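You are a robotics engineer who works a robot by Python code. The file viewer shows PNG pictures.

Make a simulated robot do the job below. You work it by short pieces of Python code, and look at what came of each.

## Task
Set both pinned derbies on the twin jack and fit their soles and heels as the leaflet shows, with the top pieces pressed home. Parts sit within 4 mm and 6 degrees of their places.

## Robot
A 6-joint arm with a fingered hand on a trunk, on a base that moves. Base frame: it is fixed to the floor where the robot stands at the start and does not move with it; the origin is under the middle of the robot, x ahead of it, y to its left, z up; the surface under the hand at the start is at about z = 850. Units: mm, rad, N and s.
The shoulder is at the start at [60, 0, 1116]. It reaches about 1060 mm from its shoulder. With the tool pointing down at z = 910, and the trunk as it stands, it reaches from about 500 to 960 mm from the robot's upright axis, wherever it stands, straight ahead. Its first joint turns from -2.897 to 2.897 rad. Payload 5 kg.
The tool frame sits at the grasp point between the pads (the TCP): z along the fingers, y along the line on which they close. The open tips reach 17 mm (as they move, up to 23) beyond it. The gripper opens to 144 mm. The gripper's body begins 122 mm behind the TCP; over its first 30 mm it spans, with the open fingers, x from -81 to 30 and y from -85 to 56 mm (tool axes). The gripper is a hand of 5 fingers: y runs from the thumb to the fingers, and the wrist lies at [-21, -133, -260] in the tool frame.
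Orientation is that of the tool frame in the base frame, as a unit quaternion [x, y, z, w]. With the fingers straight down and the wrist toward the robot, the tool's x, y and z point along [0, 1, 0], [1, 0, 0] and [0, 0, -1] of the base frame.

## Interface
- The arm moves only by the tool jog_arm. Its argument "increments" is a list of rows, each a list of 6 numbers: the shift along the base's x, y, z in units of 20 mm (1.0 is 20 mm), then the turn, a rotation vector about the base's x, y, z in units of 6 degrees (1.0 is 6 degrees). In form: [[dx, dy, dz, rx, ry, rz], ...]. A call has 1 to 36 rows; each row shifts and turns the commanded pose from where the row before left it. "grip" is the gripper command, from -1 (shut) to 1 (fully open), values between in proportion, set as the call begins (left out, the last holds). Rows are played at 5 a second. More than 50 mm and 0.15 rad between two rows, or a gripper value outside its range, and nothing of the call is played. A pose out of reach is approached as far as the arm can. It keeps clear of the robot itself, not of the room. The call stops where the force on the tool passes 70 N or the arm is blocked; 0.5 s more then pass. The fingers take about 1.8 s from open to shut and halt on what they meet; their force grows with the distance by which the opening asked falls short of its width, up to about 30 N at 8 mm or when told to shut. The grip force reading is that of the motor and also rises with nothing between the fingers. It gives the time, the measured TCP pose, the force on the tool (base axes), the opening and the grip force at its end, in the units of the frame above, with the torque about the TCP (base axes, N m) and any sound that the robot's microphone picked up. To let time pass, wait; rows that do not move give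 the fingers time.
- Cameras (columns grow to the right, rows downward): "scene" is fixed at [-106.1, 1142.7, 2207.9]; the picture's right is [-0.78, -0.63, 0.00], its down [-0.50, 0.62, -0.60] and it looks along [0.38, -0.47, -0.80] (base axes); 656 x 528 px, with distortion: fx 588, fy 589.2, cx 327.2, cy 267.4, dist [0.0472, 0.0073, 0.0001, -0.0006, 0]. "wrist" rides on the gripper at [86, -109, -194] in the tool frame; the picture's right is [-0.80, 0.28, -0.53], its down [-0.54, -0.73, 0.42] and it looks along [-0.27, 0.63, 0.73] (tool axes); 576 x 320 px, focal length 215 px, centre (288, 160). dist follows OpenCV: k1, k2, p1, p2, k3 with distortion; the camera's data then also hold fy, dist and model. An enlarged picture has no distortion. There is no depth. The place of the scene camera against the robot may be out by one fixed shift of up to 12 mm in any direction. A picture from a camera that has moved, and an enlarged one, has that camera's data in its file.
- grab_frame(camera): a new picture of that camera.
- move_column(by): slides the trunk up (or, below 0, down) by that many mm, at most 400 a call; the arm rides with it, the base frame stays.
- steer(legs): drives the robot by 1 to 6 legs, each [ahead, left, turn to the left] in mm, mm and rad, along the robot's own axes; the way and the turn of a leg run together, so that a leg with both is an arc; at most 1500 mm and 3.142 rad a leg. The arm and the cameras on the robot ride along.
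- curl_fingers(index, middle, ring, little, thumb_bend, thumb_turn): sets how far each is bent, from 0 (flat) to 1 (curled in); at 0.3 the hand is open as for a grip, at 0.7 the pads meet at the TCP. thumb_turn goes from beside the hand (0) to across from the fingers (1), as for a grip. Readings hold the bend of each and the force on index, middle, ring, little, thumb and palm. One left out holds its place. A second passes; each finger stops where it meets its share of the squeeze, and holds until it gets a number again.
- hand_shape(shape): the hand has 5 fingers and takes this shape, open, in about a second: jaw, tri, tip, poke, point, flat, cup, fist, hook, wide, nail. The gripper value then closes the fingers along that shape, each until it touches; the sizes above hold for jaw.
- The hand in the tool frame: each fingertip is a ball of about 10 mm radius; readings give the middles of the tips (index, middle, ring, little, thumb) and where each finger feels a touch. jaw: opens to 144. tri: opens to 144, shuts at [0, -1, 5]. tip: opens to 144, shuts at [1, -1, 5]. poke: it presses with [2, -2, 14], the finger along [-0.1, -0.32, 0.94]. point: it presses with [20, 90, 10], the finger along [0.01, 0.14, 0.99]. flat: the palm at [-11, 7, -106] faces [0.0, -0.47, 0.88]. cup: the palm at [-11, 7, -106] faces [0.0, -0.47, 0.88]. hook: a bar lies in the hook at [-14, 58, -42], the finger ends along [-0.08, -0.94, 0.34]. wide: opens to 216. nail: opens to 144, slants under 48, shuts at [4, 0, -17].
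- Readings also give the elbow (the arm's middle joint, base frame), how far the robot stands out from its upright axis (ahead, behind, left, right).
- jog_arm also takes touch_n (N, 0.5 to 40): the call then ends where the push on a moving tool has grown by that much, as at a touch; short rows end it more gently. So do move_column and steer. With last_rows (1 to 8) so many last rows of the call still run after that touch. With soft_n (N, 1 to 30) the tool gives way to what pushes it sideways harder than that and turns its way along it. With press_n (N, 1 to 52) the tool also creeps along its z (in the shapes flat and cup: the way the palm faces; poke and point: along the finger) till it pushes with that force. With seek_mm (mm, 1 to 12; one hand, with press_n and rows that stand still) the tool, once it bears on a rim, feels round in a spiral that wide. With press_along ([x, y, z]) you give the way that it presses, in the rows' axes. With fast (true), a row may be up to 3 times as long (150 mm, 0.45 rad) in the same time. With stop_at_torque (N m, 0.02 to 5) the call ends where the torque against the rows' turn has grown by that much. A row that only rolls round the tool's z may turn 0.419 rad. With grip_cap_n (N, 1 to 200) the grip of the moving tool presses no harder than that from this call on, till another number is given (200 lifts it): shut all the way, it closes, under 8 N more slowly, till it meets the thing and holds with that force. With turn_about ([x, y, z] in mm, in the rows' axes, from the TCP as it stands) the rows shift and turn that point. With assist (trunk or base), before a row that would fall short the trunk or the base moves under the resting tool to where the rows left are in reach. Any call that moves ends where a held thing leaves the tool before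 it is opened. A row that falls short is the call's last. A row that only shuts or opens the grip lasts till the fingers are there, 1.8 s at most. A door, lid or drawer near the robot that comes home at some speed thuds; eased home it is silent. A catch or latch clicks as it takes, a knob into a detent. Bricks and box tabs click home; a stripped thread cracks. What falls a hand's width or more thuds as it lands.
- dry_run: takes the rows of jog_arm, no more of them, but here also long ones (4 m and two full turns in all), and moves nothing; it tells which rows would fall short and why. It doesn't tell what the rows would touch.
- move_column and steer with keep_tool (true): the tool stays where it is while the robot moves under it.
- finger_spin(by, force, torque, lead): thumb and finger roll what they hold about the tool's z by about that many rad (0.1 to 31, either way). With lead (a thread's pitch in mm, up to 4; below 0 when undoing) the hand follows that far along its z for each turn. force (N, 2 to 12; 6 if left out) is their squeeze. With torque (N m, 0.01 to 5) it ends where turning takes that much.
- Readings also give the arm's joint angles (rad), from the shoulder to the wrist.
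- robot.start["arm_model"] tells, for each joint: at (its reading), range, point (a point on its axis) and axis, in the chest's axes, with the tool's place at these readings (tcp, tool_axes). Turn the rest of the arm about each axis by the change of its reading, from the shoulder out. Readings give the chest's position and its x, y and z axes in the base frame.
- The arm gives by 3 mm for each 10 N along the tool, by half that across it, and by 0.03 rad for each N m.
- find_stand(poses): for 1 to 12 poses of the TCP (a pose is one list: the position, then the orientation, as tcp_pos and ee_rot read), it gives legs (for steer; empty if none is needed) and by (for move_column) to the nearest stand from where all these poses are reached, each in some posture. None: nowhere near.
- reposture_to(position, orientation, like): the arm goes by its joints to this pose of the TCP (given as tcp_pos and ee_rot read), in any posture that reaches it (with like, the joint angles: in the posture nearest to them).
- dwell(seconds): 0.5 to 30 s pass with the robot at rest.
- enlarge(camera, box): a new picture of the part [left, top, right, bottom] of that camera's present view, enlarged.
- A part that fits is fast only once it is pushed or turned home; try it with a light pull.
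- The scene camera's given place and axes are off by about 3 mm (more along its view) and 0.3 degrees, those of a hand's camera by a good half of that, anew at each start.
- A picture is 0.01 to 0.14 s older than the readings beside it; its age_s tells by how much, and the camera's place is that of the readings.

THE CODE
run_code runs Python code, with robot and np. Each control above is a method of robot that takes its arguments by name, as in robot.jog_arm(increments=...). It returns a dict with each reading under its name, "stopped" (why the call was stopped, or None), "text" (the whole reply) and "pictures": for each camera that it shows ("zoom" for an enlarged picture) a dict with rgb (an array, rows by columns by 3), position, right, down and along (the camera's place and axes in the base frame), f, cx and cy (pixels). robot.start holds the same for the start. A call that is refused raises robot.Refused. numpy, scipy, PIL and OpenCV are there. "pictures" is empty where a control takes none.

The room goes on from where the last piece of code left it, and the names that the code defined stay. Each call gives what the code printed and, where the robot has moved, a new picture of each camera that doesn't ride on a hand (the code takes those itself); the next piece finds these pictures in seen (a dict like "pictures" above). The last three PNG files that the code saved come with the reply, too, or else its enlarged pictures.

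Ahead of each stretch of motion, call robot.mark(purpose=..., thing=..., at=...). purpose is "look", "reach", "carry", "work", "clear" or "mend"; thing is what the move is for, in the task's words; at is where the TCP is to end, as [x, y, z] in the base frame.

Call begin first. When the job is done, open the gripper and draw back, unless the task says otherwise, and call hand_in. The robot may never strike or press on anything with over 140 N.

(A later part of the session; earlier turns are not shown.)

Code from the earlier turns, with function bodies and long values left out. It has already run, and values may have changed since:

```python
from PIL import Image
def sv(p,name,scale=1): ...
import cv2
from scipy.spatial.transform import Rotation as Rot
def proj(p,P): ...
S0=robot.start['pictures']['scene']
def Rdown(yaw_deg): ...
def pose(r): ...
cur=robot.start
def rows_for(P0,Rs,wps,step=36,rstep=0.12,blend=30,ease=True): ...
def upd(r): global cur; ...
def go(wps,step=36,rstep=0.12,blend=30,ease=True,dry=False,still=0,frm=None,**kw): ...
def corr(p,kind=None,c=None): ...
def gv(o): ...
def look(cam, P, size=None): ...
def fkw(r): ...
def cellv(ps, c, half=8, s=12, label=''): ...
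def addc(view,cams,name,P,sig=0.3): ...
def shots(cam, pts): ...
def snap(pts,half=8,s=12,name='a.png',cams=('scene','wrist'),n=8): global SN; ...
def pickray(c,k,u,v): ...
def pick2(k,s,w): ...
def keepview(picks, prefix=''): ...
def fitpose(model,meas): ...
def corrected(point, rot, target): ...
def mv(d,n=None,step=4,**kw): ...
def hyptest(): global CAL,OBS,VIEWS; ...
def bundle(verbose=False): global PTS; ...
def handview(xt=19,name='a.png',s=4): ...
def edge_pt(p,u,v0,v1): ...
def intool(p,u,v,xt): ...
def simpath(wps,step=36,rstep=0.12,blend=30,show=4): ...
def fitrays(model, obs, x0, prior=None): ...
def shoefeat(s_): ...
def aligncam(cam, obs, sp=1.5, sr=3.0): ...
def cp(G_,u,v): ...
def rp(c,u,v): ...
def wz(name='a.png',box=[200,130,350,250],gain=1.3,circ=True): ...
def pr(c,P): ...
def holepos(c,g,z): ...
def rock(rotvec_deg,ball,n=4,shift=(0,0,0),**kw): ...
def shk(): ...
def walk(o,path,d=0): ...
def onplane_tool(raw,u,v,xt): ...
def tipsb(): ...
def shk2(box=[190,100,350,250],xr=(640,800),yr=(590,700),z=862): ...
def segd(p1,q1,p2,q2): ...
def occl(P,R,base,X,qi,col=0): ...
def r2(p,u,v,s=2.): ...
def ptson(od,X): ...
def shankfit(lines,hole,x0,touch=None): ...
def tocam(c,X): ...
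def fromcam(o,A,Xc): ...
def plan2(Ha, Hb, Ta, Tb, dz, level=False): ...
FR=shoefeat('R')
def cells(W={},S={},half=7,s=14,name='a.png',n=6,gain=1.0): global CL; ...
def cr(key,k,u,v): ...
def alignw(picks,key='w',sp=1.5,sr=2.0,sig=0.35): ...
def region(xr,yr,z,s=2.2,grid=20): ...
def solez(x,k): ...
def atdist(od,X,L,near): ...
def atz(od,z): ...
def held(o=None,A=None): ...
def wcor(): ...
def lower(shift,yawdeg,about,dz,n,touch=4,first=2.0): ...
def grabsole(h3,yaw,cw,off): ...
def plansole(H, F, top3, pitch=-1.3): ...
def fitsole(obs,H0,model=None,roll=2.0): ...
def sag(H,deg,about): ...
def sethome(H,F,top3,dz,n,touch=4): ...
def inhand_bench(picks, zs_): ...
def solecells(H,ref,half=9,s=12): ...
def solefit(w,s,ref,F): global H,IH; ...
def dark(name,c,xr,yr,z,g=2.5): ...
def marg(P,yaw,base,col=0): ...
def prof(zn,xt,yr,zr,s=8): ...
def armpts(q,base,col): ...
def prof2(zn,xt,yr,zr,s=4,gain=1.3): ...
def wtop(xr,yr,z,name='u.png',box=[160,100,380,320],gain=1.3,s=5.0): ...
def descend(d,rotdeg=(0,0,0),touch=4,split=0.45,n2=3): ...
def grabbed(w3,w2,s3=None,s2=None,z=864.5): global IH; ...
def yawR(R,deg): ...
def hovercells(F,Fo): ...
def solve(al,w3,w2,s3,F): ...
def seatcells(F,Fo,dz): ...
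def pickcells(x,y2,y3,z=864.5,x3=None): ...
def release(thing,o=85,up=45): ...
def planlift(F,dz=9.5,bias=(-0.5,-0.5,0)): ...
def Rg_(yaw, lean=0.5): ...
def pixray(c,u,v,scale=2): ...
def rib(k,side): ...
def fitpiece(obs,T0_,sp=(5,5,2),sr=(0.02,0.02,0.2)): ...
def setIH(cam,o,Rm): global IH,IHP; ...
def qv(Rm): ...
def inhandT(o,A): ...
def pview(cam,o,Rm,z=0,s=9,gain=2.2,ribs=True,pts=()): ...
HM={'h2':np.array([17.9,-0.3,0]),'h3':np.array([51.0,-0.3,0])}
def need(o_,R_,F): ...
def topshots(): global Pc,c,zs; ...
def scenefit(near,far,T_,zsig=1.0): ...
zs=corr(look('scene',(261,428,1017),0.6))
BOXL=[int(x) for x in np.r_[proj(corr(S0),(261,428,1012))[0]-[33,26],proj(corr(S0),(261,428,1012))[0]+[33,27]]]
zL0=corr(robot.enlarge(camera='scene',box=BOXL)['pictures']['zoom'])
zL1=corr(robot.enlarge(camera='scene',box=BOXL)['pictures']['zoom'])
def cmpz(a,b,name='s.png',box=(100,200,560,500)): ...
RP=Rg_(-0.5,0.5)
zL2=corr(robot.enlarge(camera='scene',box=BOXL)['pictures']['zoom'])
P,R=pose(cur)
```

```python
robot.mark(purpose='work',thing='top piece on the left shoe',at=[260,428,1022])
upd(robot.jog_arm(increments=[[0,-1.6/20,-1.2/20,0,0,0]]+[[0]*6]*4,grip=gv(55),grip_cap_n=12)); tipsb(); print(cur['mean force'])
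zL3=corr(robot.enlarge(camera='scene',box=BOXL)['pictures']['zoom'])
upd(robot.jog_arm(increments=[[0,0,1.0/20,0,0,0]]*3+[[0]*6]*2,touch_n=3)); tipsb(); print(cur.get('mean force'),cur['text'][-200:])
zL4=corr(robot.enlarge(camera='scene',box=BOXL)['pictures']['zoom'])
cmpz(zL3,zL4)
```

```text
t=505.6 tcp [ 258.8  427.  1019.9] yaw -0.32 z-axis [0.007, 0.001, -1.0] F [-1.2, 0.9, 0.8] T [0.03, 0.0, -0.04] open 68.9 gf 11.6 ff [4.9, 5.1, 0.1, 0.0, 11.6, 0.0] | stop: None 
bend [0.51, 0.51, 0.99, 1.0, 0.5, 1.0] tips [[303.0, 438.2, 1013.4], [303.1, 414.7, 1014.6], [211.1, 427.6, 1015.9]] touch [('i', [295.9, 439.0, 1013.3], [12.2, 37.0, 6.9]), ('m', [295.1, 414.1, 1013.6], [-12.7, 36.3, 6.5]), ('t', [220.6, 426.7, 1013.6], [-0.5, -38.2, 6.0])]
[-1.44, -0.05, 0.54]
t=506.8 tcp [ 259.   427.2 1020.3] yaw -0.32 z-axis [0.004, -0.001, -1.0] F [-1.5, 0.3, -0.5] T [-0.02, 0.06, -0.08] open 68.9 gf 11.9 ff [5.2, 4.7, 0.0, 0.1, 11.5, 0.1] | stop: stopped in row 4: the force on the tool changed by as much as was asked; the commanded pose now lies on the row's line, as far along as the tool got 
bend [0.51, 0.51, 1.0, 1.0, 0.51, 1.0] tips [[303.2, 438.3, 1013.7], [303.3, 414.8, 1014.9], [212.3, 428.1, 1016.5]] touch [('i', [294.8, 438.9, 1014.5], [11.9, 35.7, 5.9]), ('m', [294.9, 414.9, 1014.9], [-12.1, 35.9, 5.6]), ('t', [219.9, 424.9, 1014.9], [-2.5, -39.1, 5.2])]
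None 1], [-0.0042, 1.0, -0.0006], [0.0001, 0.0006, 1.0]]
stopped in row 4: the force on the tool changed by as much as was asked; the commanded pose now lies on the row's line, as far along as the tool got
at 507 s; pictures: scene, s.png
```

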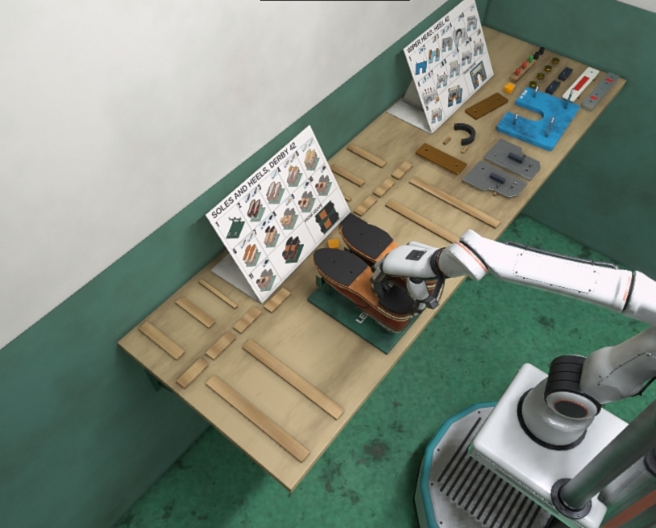

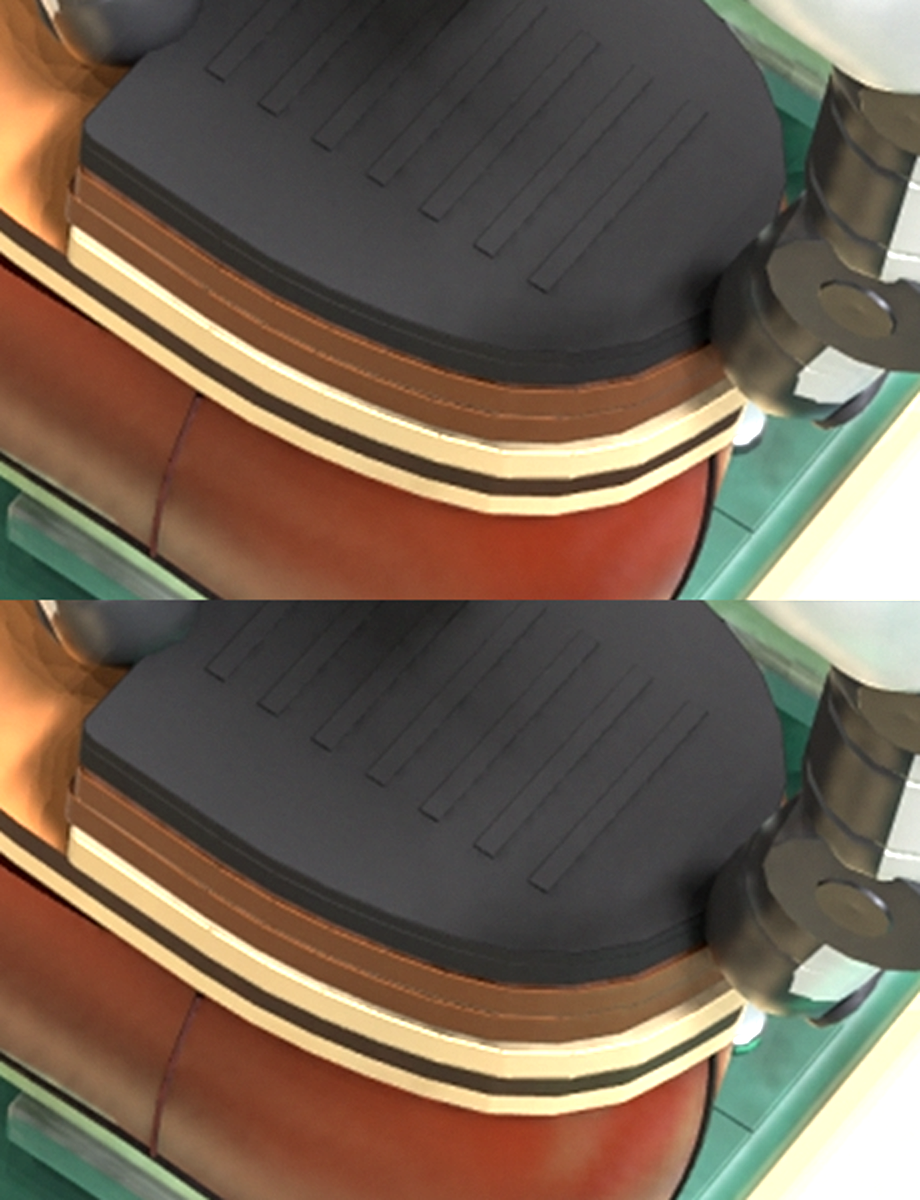

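```python
P,R=pose(cur); RT=Rg_(-90)
wps=[(P+[0,0,36],R),((310,340,1062),Rdown(-8)),((430,220,1052),Rdown(-38)),((525,180,985),Rdown(-66)),((564,196,928),Rdown(-84)),((568.5,199,900),RT)]
simpath(wps,step=38,rstep=0.12,show=3); r=go(wps,step=38,rstep=0.12,dry=True)
if 'every row is in reach' in r['text']:
    P,R=release('top piece on the left shoe',o=86,up=36)
    wps[0]=(P+[0,0,36],R)
    robot.mark(purpose='reach',thing='top piece for the right shoe',at=[569,200,870])
    go(wps,step=38,rstep=0.12,still=1); tipsb(); print(cur['joint angles'])
    Pc=wtop((510,630),(130,270),866.5,box=[200,120,350,270],s=7,gain=2.0)
    c,Pc=wz('w.png',[180,110,400,320],gain=1.5)
    sv(look('scene',(520,270,1000),1.3),'s.png',1.4)
```

```text
0 [ 259.08  427.06 1038.73] [-0.28 -0.42  0.    2.05 -0.51  1.05  0.1 ] 0.0
3 [ 307.54  346.97 1060.96] [-0.06 -0.32  0.    1.91 -0.44  1.07 -0.04] 0.0
6 [ 383.7   266.3  1055.86] [ 0.04 -0.09  0.    1.72 -0.61  1.1   0.24] 0.0
9 [ 458.19  208.13 1032.12] [ 0.07  0.19  0.    1.46 -0.83  1.23  0.56] 0.0
12 [524.4  183.54 982.43] [ 0.05  0.5   0.    1.15 -1.04  1.47  0.82] 0.0
15 [565.84 197.29 915.49] [-0.    0.84  0.    0.76 -1.23  1.83  0.98] 0.0
16 [568.5 199.  900. ] [-0.01  0.9   0.    0.71 -1.26  1.89  1.  ] 0.0
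max joint step 0.1373187550874969
17 every row is in reach
fingertips at the last pose, as now bent (base frame): [[581.0, 155.0, 895.0], [557.0, 155.0, 896.0], [533.0, 207.0, 993.0], [515.0, 208.0, 1000.0], [570.0, 246.0, 896.0]]
t=508.3 tcp [ 258.9  428.8 1020.6] yaw -0.32 z-axis [0.007, 0.001, -1.0] F [-0.1, 0.2, -1.0] T [0.0, -0.01, -0.05] open 86.0 gf 0.0 ff [0.1, 0.1, 0.0, 0.0, 0.1, 0.0] | stop: None 
t=512.9 tcp [570.5 195.6 901.1] yaw -89.89 z-axis [0.0, -0.006, -1.0] F [-1.1, -0.3, 0.4] T [-0.03, 0.02, -0.02] open 86.0 gf 0.2 ff [0.0, 0.0, 0.0, 0.0, 0.0, 0.1] | stop: None 
bend [0.46, 0.46, 0.95, 0.96, 0.46, 0.99] tips [[582.7, 142.4, 895.2], [558.4, 142.9, 895.9], [570.2, 251.2, 897.2]] touch []
[-0.005, 0.915, 0.0, 0.672, -1.26, 1.897, 0.979]
tcp by camera [570.22 196.57 902.15]
tcp by camera [570.22 196.57 902.15]
at 513 s; pictures: scene, u.png, w.png, s.png
```

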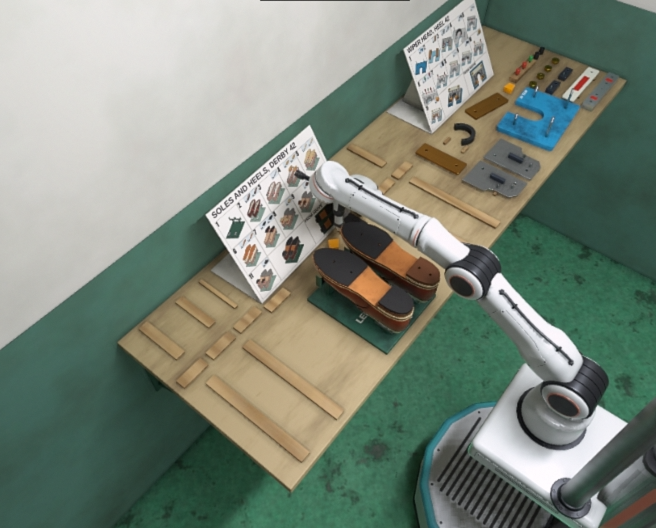

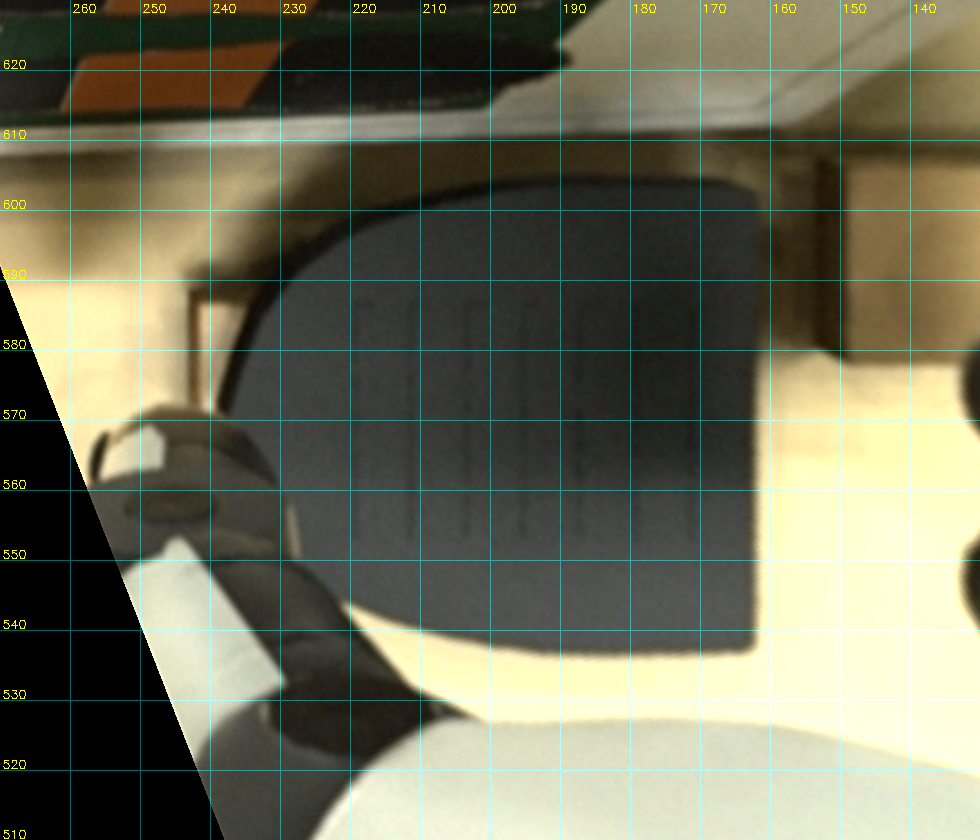

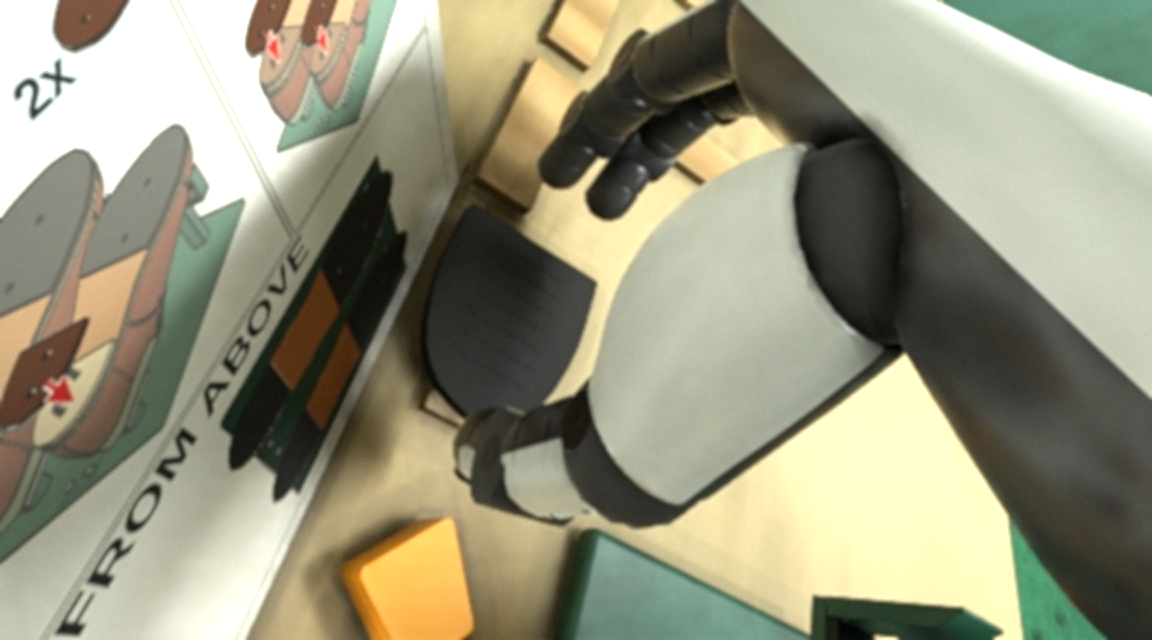

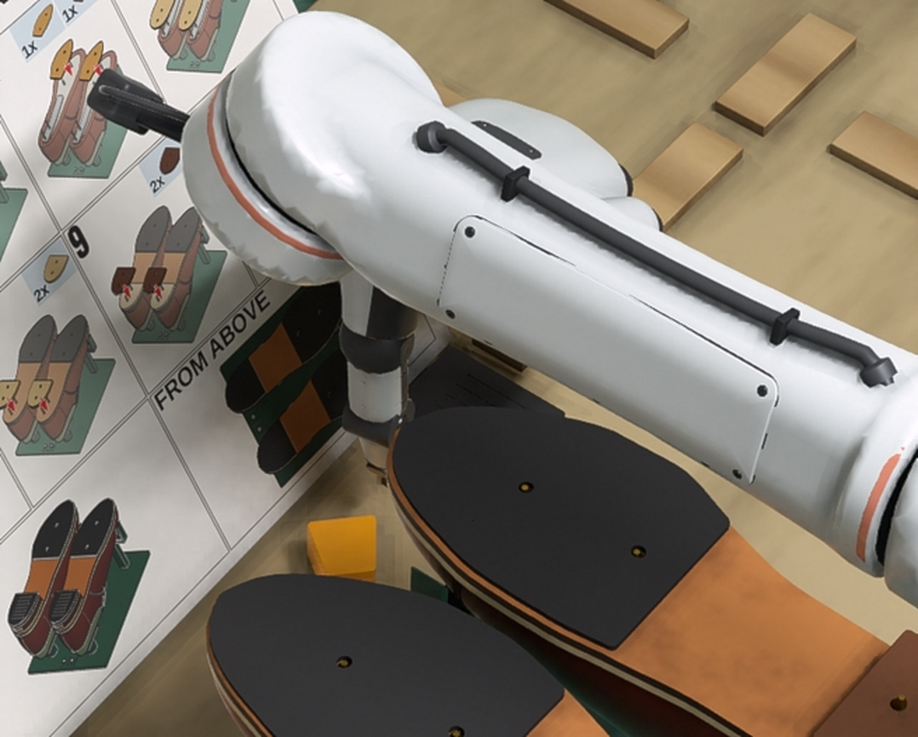

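```python
LF0=corr(look('scene',(770,160,1130),0.6))
d=np.array([0,6.0,-31.3])
rows=[[0,d[1]/40,-7/20,0,0,0]]*2+[[0,0,-6/20,0,0,0]]*2+[[0,0,-5.3/20,0,0,0]]
upd(robot.jog_arm(increments=rows,grip=gv(81),touch_n=3)); tipsb()
Pc=wtop((510,630),(130,270),866.5,box=[200,120,350,270],s=7,gain=2.0)
```

```text
t=514.6 tcp [568.8 203.2 870.8] yaw -89.89 z-axis [0.0, -0.006, -1.0] F [-0.1, -0.2, -0.1] T [-0.05, -0.01, 0.0] open 81.0 gf 0.1 ff [0.5, 0.4, 0.0, 0.1, 0.0, 0.0] | stop: None 
bend [0.47, 0.47, 0.95, 0.96, 0.47, 1.0] tips [[581.1, 152.7, 865.0], [557.1, 152.3, 865.3], [568.3, 256.1, 865.9]] touch [('i', [580.8, 159.0, 859.6], [11.9, 44.2, 11.5]), ('m', [557.2, 159.1, 859.0], [-11.7, 44.0, 12.1])]
tcp by camera [569.72 204.67 871.05]
at 515 s; pictures: scene, u.png
```

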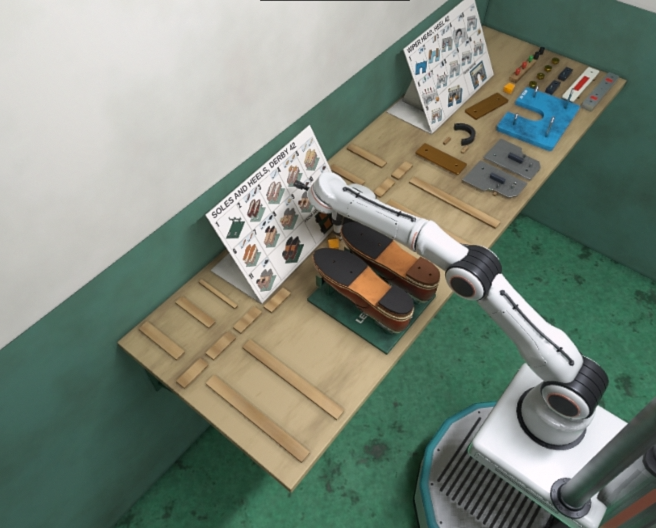

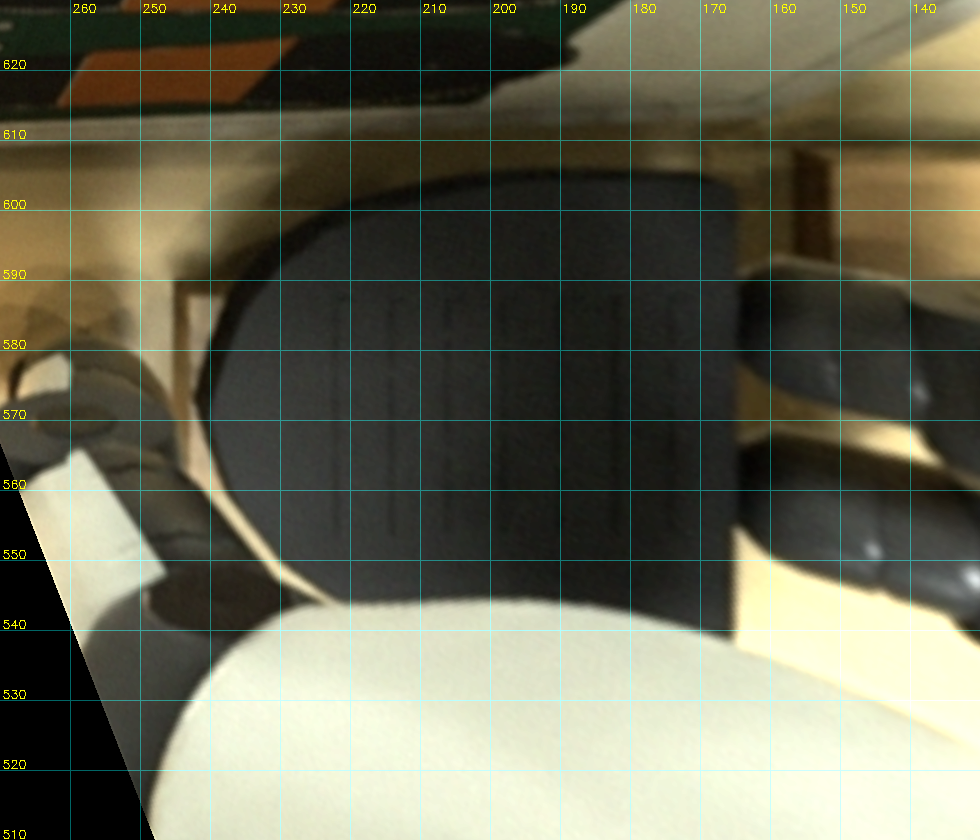

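```python
upd(robot.jog_arm(increments=[[1.2/20,-2.0/20,0,0,0,0]]+[[0]*6]*4,grip=gv(53),grip_cap_n=15)); tipsb()
Pc=wtop((510,630),(130,270),866.5,box=[200,120,350,270],s=7,gain=2.0)
c,Pc=wz('w.png',[230,150,330,250],gain=2.4)
LF1=corr(look('scene',(770,160,1130),0.6))
print('leaflet picture change',np.abs(LF0['rgb'].astype(float)-LF1['rgb']).mean())
```

```text
t=516.1 tcp [570.5 202.6 870.5] yaw -90.00 z-axis [0.0, -0.006, -1.0] F [0.0, -0.6, 1.4] T [-0.06, -0.01, 0.0] open 70.5 gf 13.4 ff [5.7, 5.5, 0.0, 0.0, 9.8, 0.0] | stop: None 
bend [0.49, 0.49, 0.99, 1.0, 0.52, 1.0] tips [[582.5, 156.2, 865.4], [558.7, 154.7, 864.3], [570.3, 246.6, 866.5]] touch [('i', [583.5, 162.9, 863.8], [13.0, 39.7, 6.9]), ('m', [558.4, 162.3, 862.8], [-12.1, 40.3, 7.9]), ('t', [568.2, 238.4, 865.0], [-2.3, -35.8, 5.3])]
tcp by camera [570.   203.24 870.25]
tcp by camera [570.   203.24 870.25]
leaflet picture change 1.1581923682140047
at 516 s; pictures: scene, u.png, w.png
```

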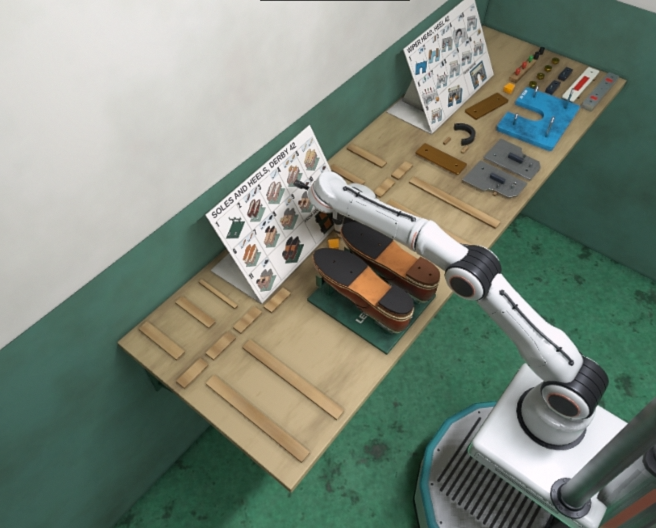

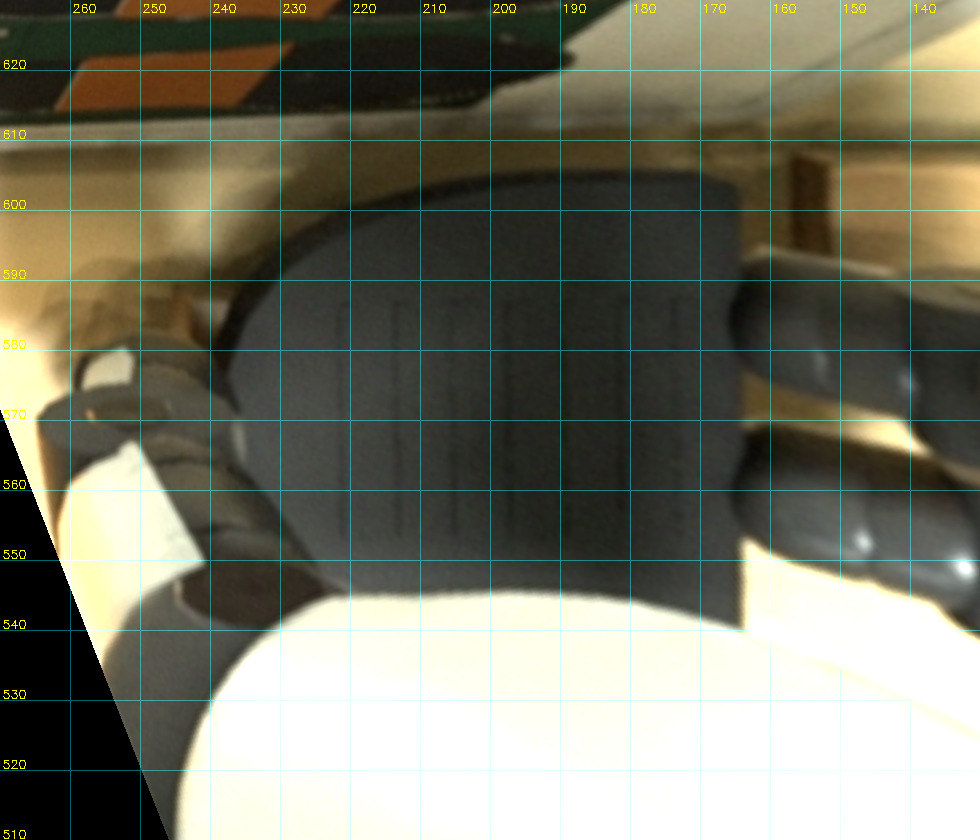

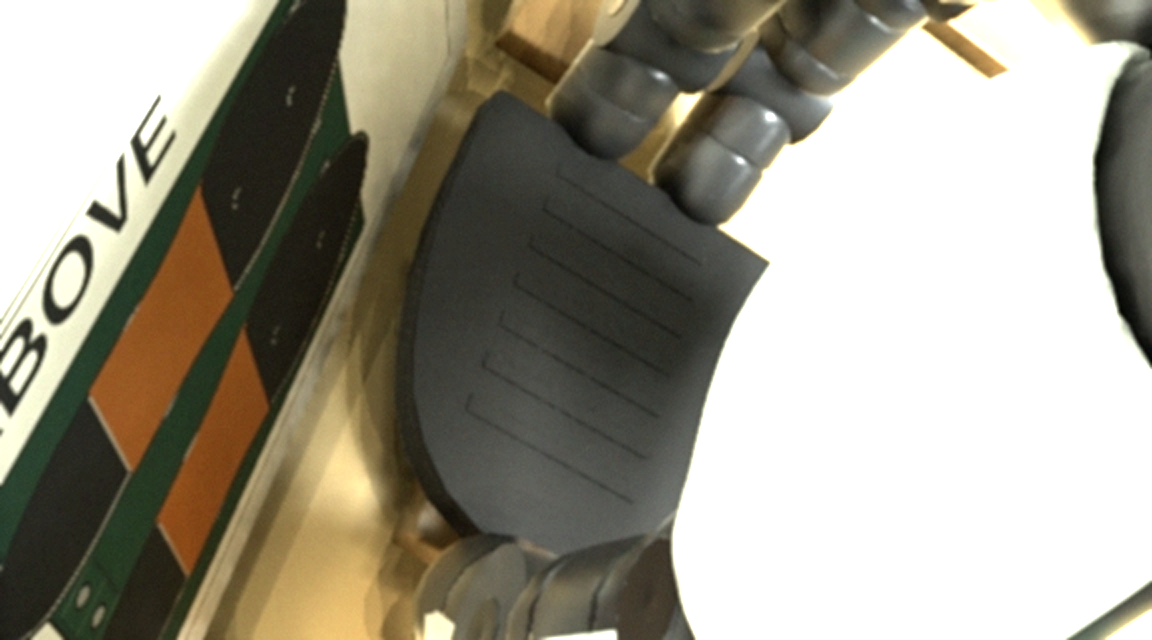

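```python
pk={(1,-1):(558,175),(1,1):(704,265),(2,-1):(544,209),(2,1):(693,301),(3,-1):(530,245),(3,1):(682,338),(4,-1):(515,283),(4,1):(670,377),(5,-1):(500,323),(5,1):(658,417),(6,-1):(484,365),(6,1):(646,459),(7,-1):(467,409),(7,1):(633,502)}
obs=[(rib(*k),pixray(c,*uv),0.3) for k,uv in pk.items()]
oT,RTp=fitpiece(obs,(np.array([570.3,164,866.5]),Rot.from_euler('z',90,degrees=True).as_matrix()),sp=(5,5,1.0),sr=(0.005,0.005,0.2))
print(oT,Rot.from_matrix(RTp).as_euler('xyz',degrees=True))
setIH(c,oT,RTp)
H2,H3=oT+RTp@HM['h2'],oT+RTp@HM['h3']
P,R=pose(cur)
Pt,Rt=plan2(H2,H3,FR['t2'],FR['t3'],12.5); print(Pt,np.degrees(np.arctan2(Rt[1,1],Rt[0,1])))
wps=[(P+[-1,0,28],R),((558,192,932),yawR(R,8)),((520,175,990),yawR(R,28)),((420,205,1050),yawR(R,58)),((295,285,1056),yawR(R,86)),(Pt+[3,-2,22],Rt),(Pt,Rt)]
r=go(wps,step=34,rstep=0.12,dry=True)
if 'every row is in reach' in r['text']:
    robot.mark(purpose='carry',thing='top piece for the right shoe',at=[float(x) for x in (Pt-[0,0,9]).round(1)])
    rows=[[0,0,2/20,0,0,0],[0,0,5/20,0,0,0]]+rows_for(P+[0,0,7],R,wps,34,0.12,30,True)+[[0]*6]*2
    upd(robot.jog_arm(increments=rows)); tipsb()
    topshots()
    cells(W={'t1':FR['t1'],'t0':FR['t0']},S={'t1':FR['t1'],'t0':FR['t0']},gain=0.8)
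```

```text
res [0.25 0.2  0.06 0.06 0.05 0.06 0.06 0.15 0.11 0.19 0.16 0.15 0.21 0.23]
[570.   163.28 865.48] [-0.08  0.1  90.74]
[ 255.28  307.72 1030.46] -0.34107834645453017
17 every row is in reach
fingertips at the last pose, as now bent (base frame): [[302.0, 319.0, 1024.0], [303.0, 294.0, 1024.0], [245.0, 272.0, 1117.0], [244.0, 255.0, 1125.0], [211.0, 307.0, 1025.0]]
t=520.7 tcp [ 254.9  306.7 1029.8] yaw -0.32 z-axis [0.007, 0.001, -1.0] F [0.1, -0.3, 0.8] T [0.04, -0.02, 0.01] open 69.9 gf 14.7 ff [6.6, 6.7, 0.0, 0.0, 12.8, 0.1] | stop: None 
bend [0.5, 0.49, 1.0, 1.0, 0.51, 1.0] tips [[302.0, 318.7, 1025.4], [301.5, 294.1, 1024.8], [210.9, 306.8, 1025.8]] touch [('i', [294.5, 317.5, 1024.4], [11.0, 39.5, 5.7]), ('m', [295.0, 293.8, 1023.2], [-12.7, 40.1, 6.9]), ('t', [219.4, 305.2, 1024.5], [-1.7, -35.5, 5.0])]
tcp by camera [ 255.48  307.46 1030.95]
{'h2': array([ 277.51,  307.3 , 1026.2 ]), 'h3': array([ 244.41,  307.12, 1026.08])}
at 521 s; pictures: scene, w.png, s.png, a.png
```

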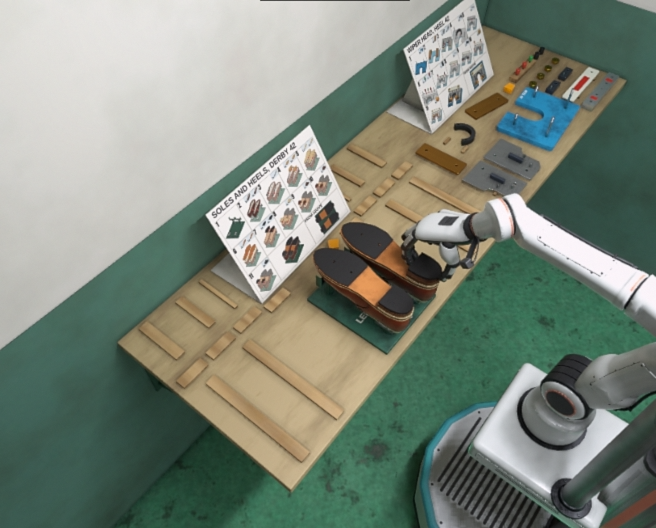

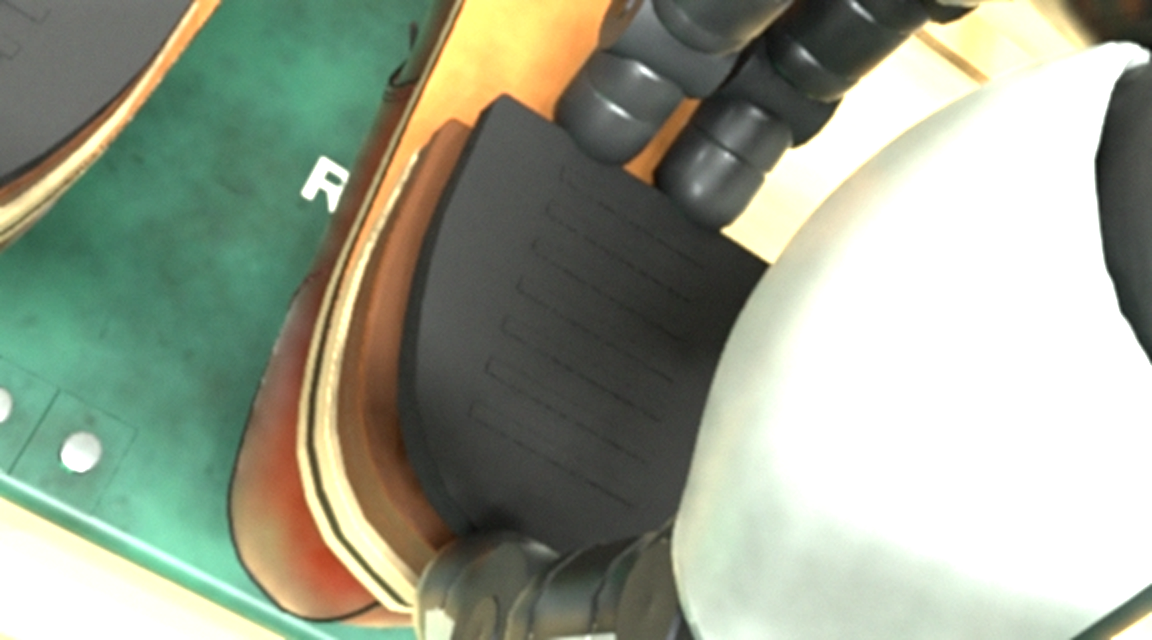

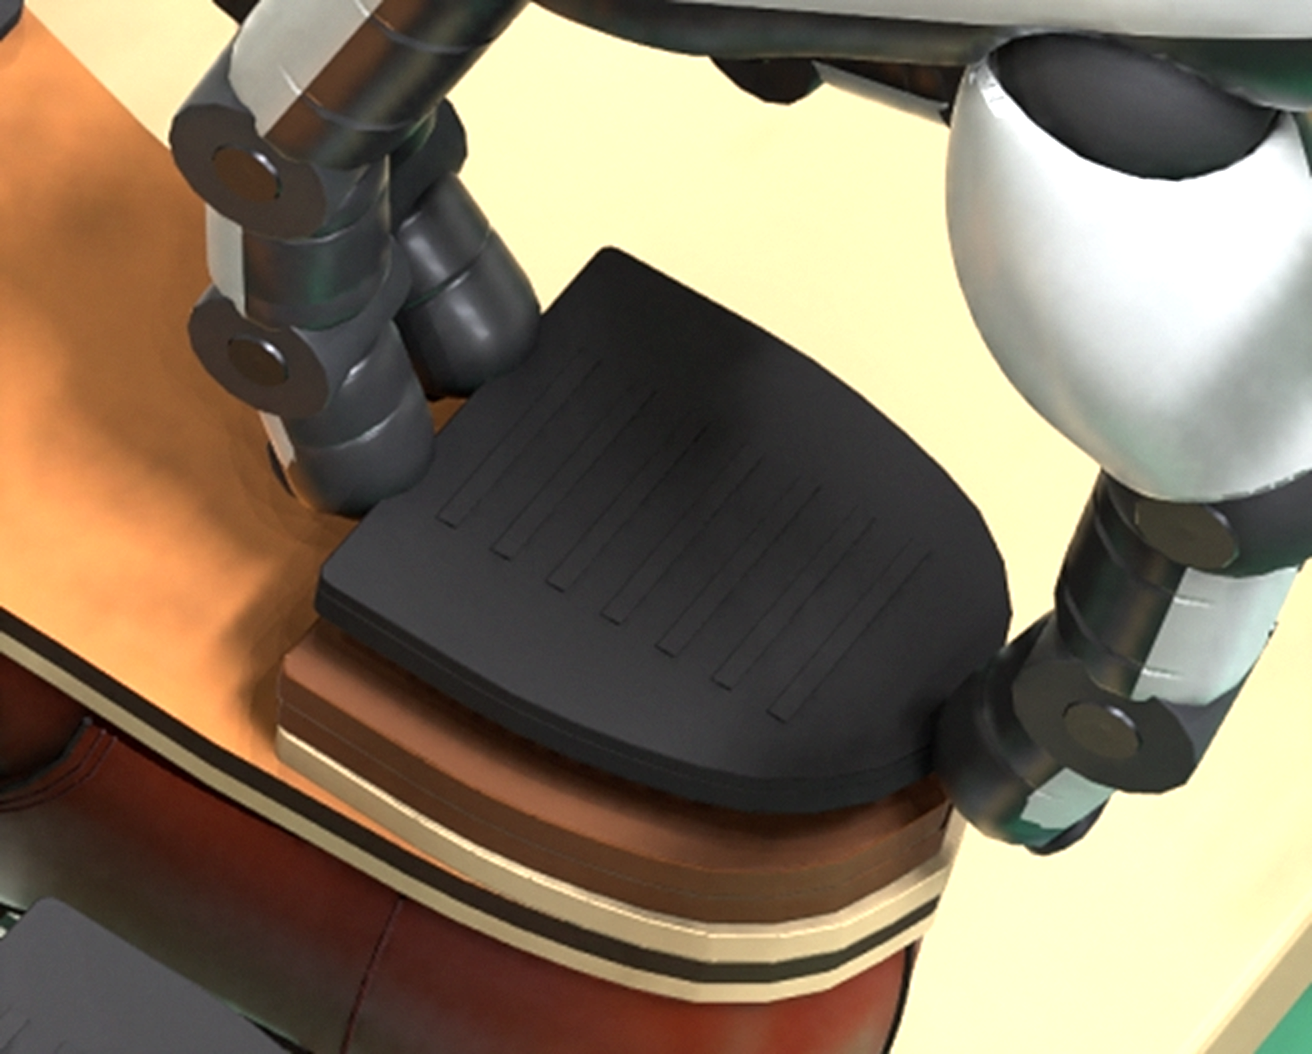

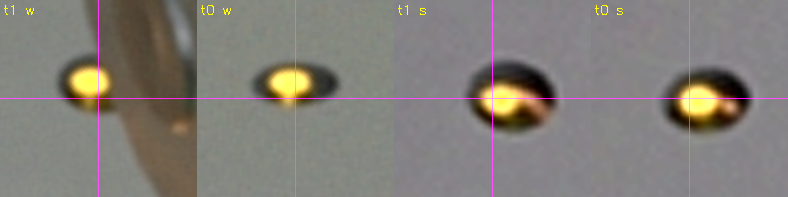

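```python
FR['t2']=np.array([276.4,307.4,1012.84]);FR['t3']=np.array([243.3,307.2,1012.9])
CL['P']['w','t1']=FR['t1']+[-0.4,-0.3,0];CL['P']['w','t0']=FR['t0']+[-0.4,-0.3,0]
mw,ow,Aw=alignw({'t1':(90,81),'t0':(93,82)})
T_=inhandT(ow,Aw); T_=(T_[0]+[0,0,0.7],T_[1]); print(T_[0])
pkw={(1,-1):(561,179),(2,-1):(547,213),(3,-1):(532,249),(4,-1):(517,287),(5,-1):(502,327),(6,-1):(486,369),(7,-1):(469,413),(4,1):(673,381),(5,1):(661,421),(7,1):(635,507)}
near=[(456,527),(510,559),(565,591),(619,623),(674,655),(730,688),(786,721)]; far=[(600,362),(654,393),(709,424),(764,456),(820,487),(876,519),(932,551)]
ow_=[(rib(*k),mw(pixray(c,*uv)),0.6) for k,uv in pkw.items()]
os_=[(rib(k+1,-1),pixray(zs,*uv),0.25) for k,uv in enumerate(near)]+[(rib(k+1,1),pixray(zs,*uv),0.25) for k,uv in enumerate(far)]
for ob in (ow_,os_,ow_+os_):
    o_,R_=fitpiece(ob,T_,sp=(5,5,1.0),sr=(0.01,0.01,0.2)); mid,d,a=need(o_,R_,FR)
Image.fromarray(pview(zs,o_,R_,pts=[(0,33),(0,-33),(75.7,0)])).save('t.png')
```

```text
align [-0.96 -0.47 -0.78 -0.06  0.68 -0.23] res [0.15 0.08]
[ 294.3   306.59 1026.08]
res [0.31 0.1  0.07 0.08 0.07 0.12 0.16 0.09 0.16 0.25]
h2 [ 275.72  306.2  1025.7 ] h3 [ 242.62  306.12 1025.59] need [  0.68   1.14 -12.78] yaw 0.21181851448137534 euler [  -0.23    0.2  -179.87]
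res [0.16 0.09 0.11 0.1  0.14 0.05 0.02 0.18 0.2  0.13 0.13 0.05 0.16 0.24]
h2 [ 274.81  306.56 1025.99] h3 [ 241.72  306.13 1025.91] need [  1.59   0.96 -13.08] yaw -0.4050299263748134 euler [  -1.12    0.15 -179.25]
res [0.63 0.48 0.38 0.42 0.5  0.53 0.53 0.47 0.51 0.57 0.18 0.11 0.13 0.02 0.06 0.04 0.11 0.18 0.2  0.13 0.15 0.07 0.17 0.25]
h2 [ 274.63  307.06 1026.72] h3 [ 241.53  306.68 1026.73] need [  1.77   0.43 -13.86] yaw -0.3171413674616194 euler [  -1.21   -0.01 -179.34]
at 521 s; pictures: t.png
```

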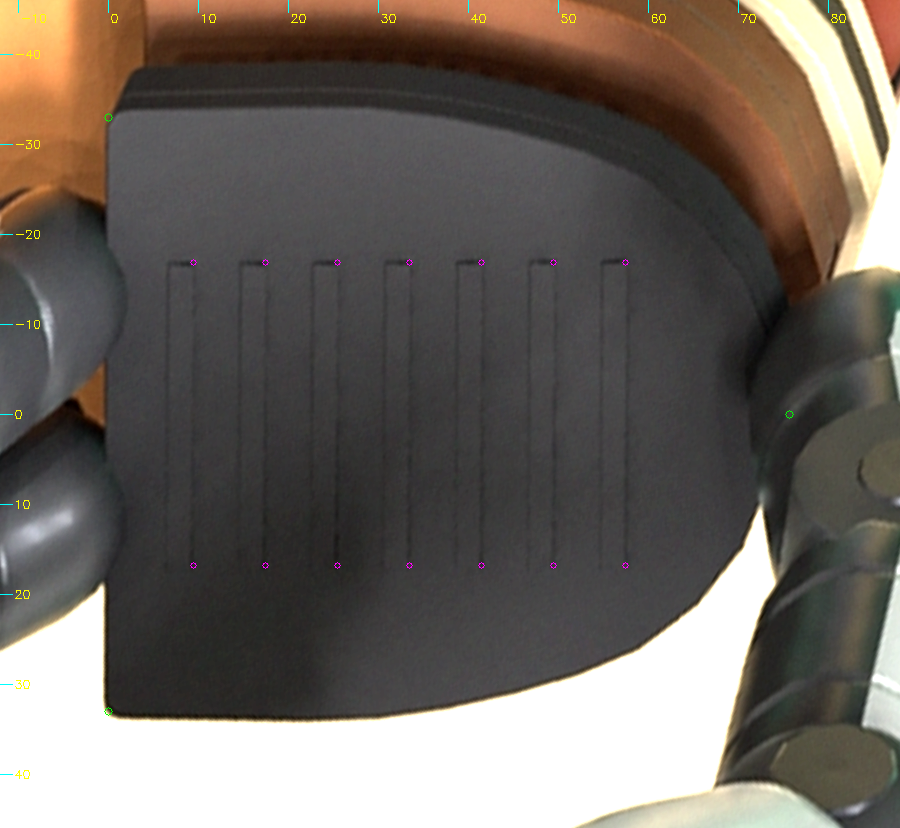

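```python
o_,R_=fitpiece(os_,(T_[0]+[0,0,0.2],T_[1]),sp=(5,5,0.5),sr=(0.01,0.01,0.2)); mid,d,a=need(o_,R_,FR)
camA=dict(c); camA['position']=ow; camA['right'],camA['down'],camA['along']=Aw
setIH(camA,o_,R_)
lower((d[0]-0.2,d[1]),a,mid,10.0,4,touch=3,first=3.0); tipsb()
topshots()
cells(W={'t1':FR['t1']+[-0.4,-0.3,0],'t0':FR['t0']+[-0.4,-0.3,0]},S={'t1':FR['t1'],'t0':FR['t0']},gain=0.8)
```

```text
res [0.16 0.09 0.11 0.1  0.14 0.05 0.02 0.17 0.2  0.13 0.13 0.05 0.15 0.23]
h2 [ 274.74  306.73 1026.23] h3 [ 241.64  306.3  1026.14] need [  1.66   0.79 -13.32] yaw -0.4055986345459036 euler [  -1.13    0.15 -179.25]
t=521.7 tcp [ 255.3  307.2 1030.1] yaw -0.65 z-axis [0.01, 0.001, -1.0] F [0.5, -0.2, 2.3] T [-0.03, 0.01, 0.01] open 59.0 gf 14.8 ff [5.3, 6.3, 0.0, 0.0, 11.1, 0.0] | stop: stopped in row 2: the force on the tool changed by as much as was asked; the commanded pose now lies on the row's line, as far along as the tool got 
bend [0.53, 0.52, 1.0, 1.0, 0.54, 1.0] tips [[296.8, 319.0, 1024.8], [297.0, 294.7, 1025.4], [217.0, 307.7, 1025.6]] touch [('i', [288.1, 317.9, 1023.6], [11.1, 32.6, 6.8]), ('m', [291.1, 294.0, 1023.3], [-12.8, 35.9, 7.1]), ('t', [213.6, 300.2, 1013.8], [-7.5, -41.8, 15.9])]
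tcp by camera [ 254.73  307.74 1030.86]
{'h2': array([ 274.71,  307.19, 1026.89]), 'h3': array([ 241.61,  306.9 , 1026.77])}
at 522 s; pictures: scene, w.png, s.png, a.png
```

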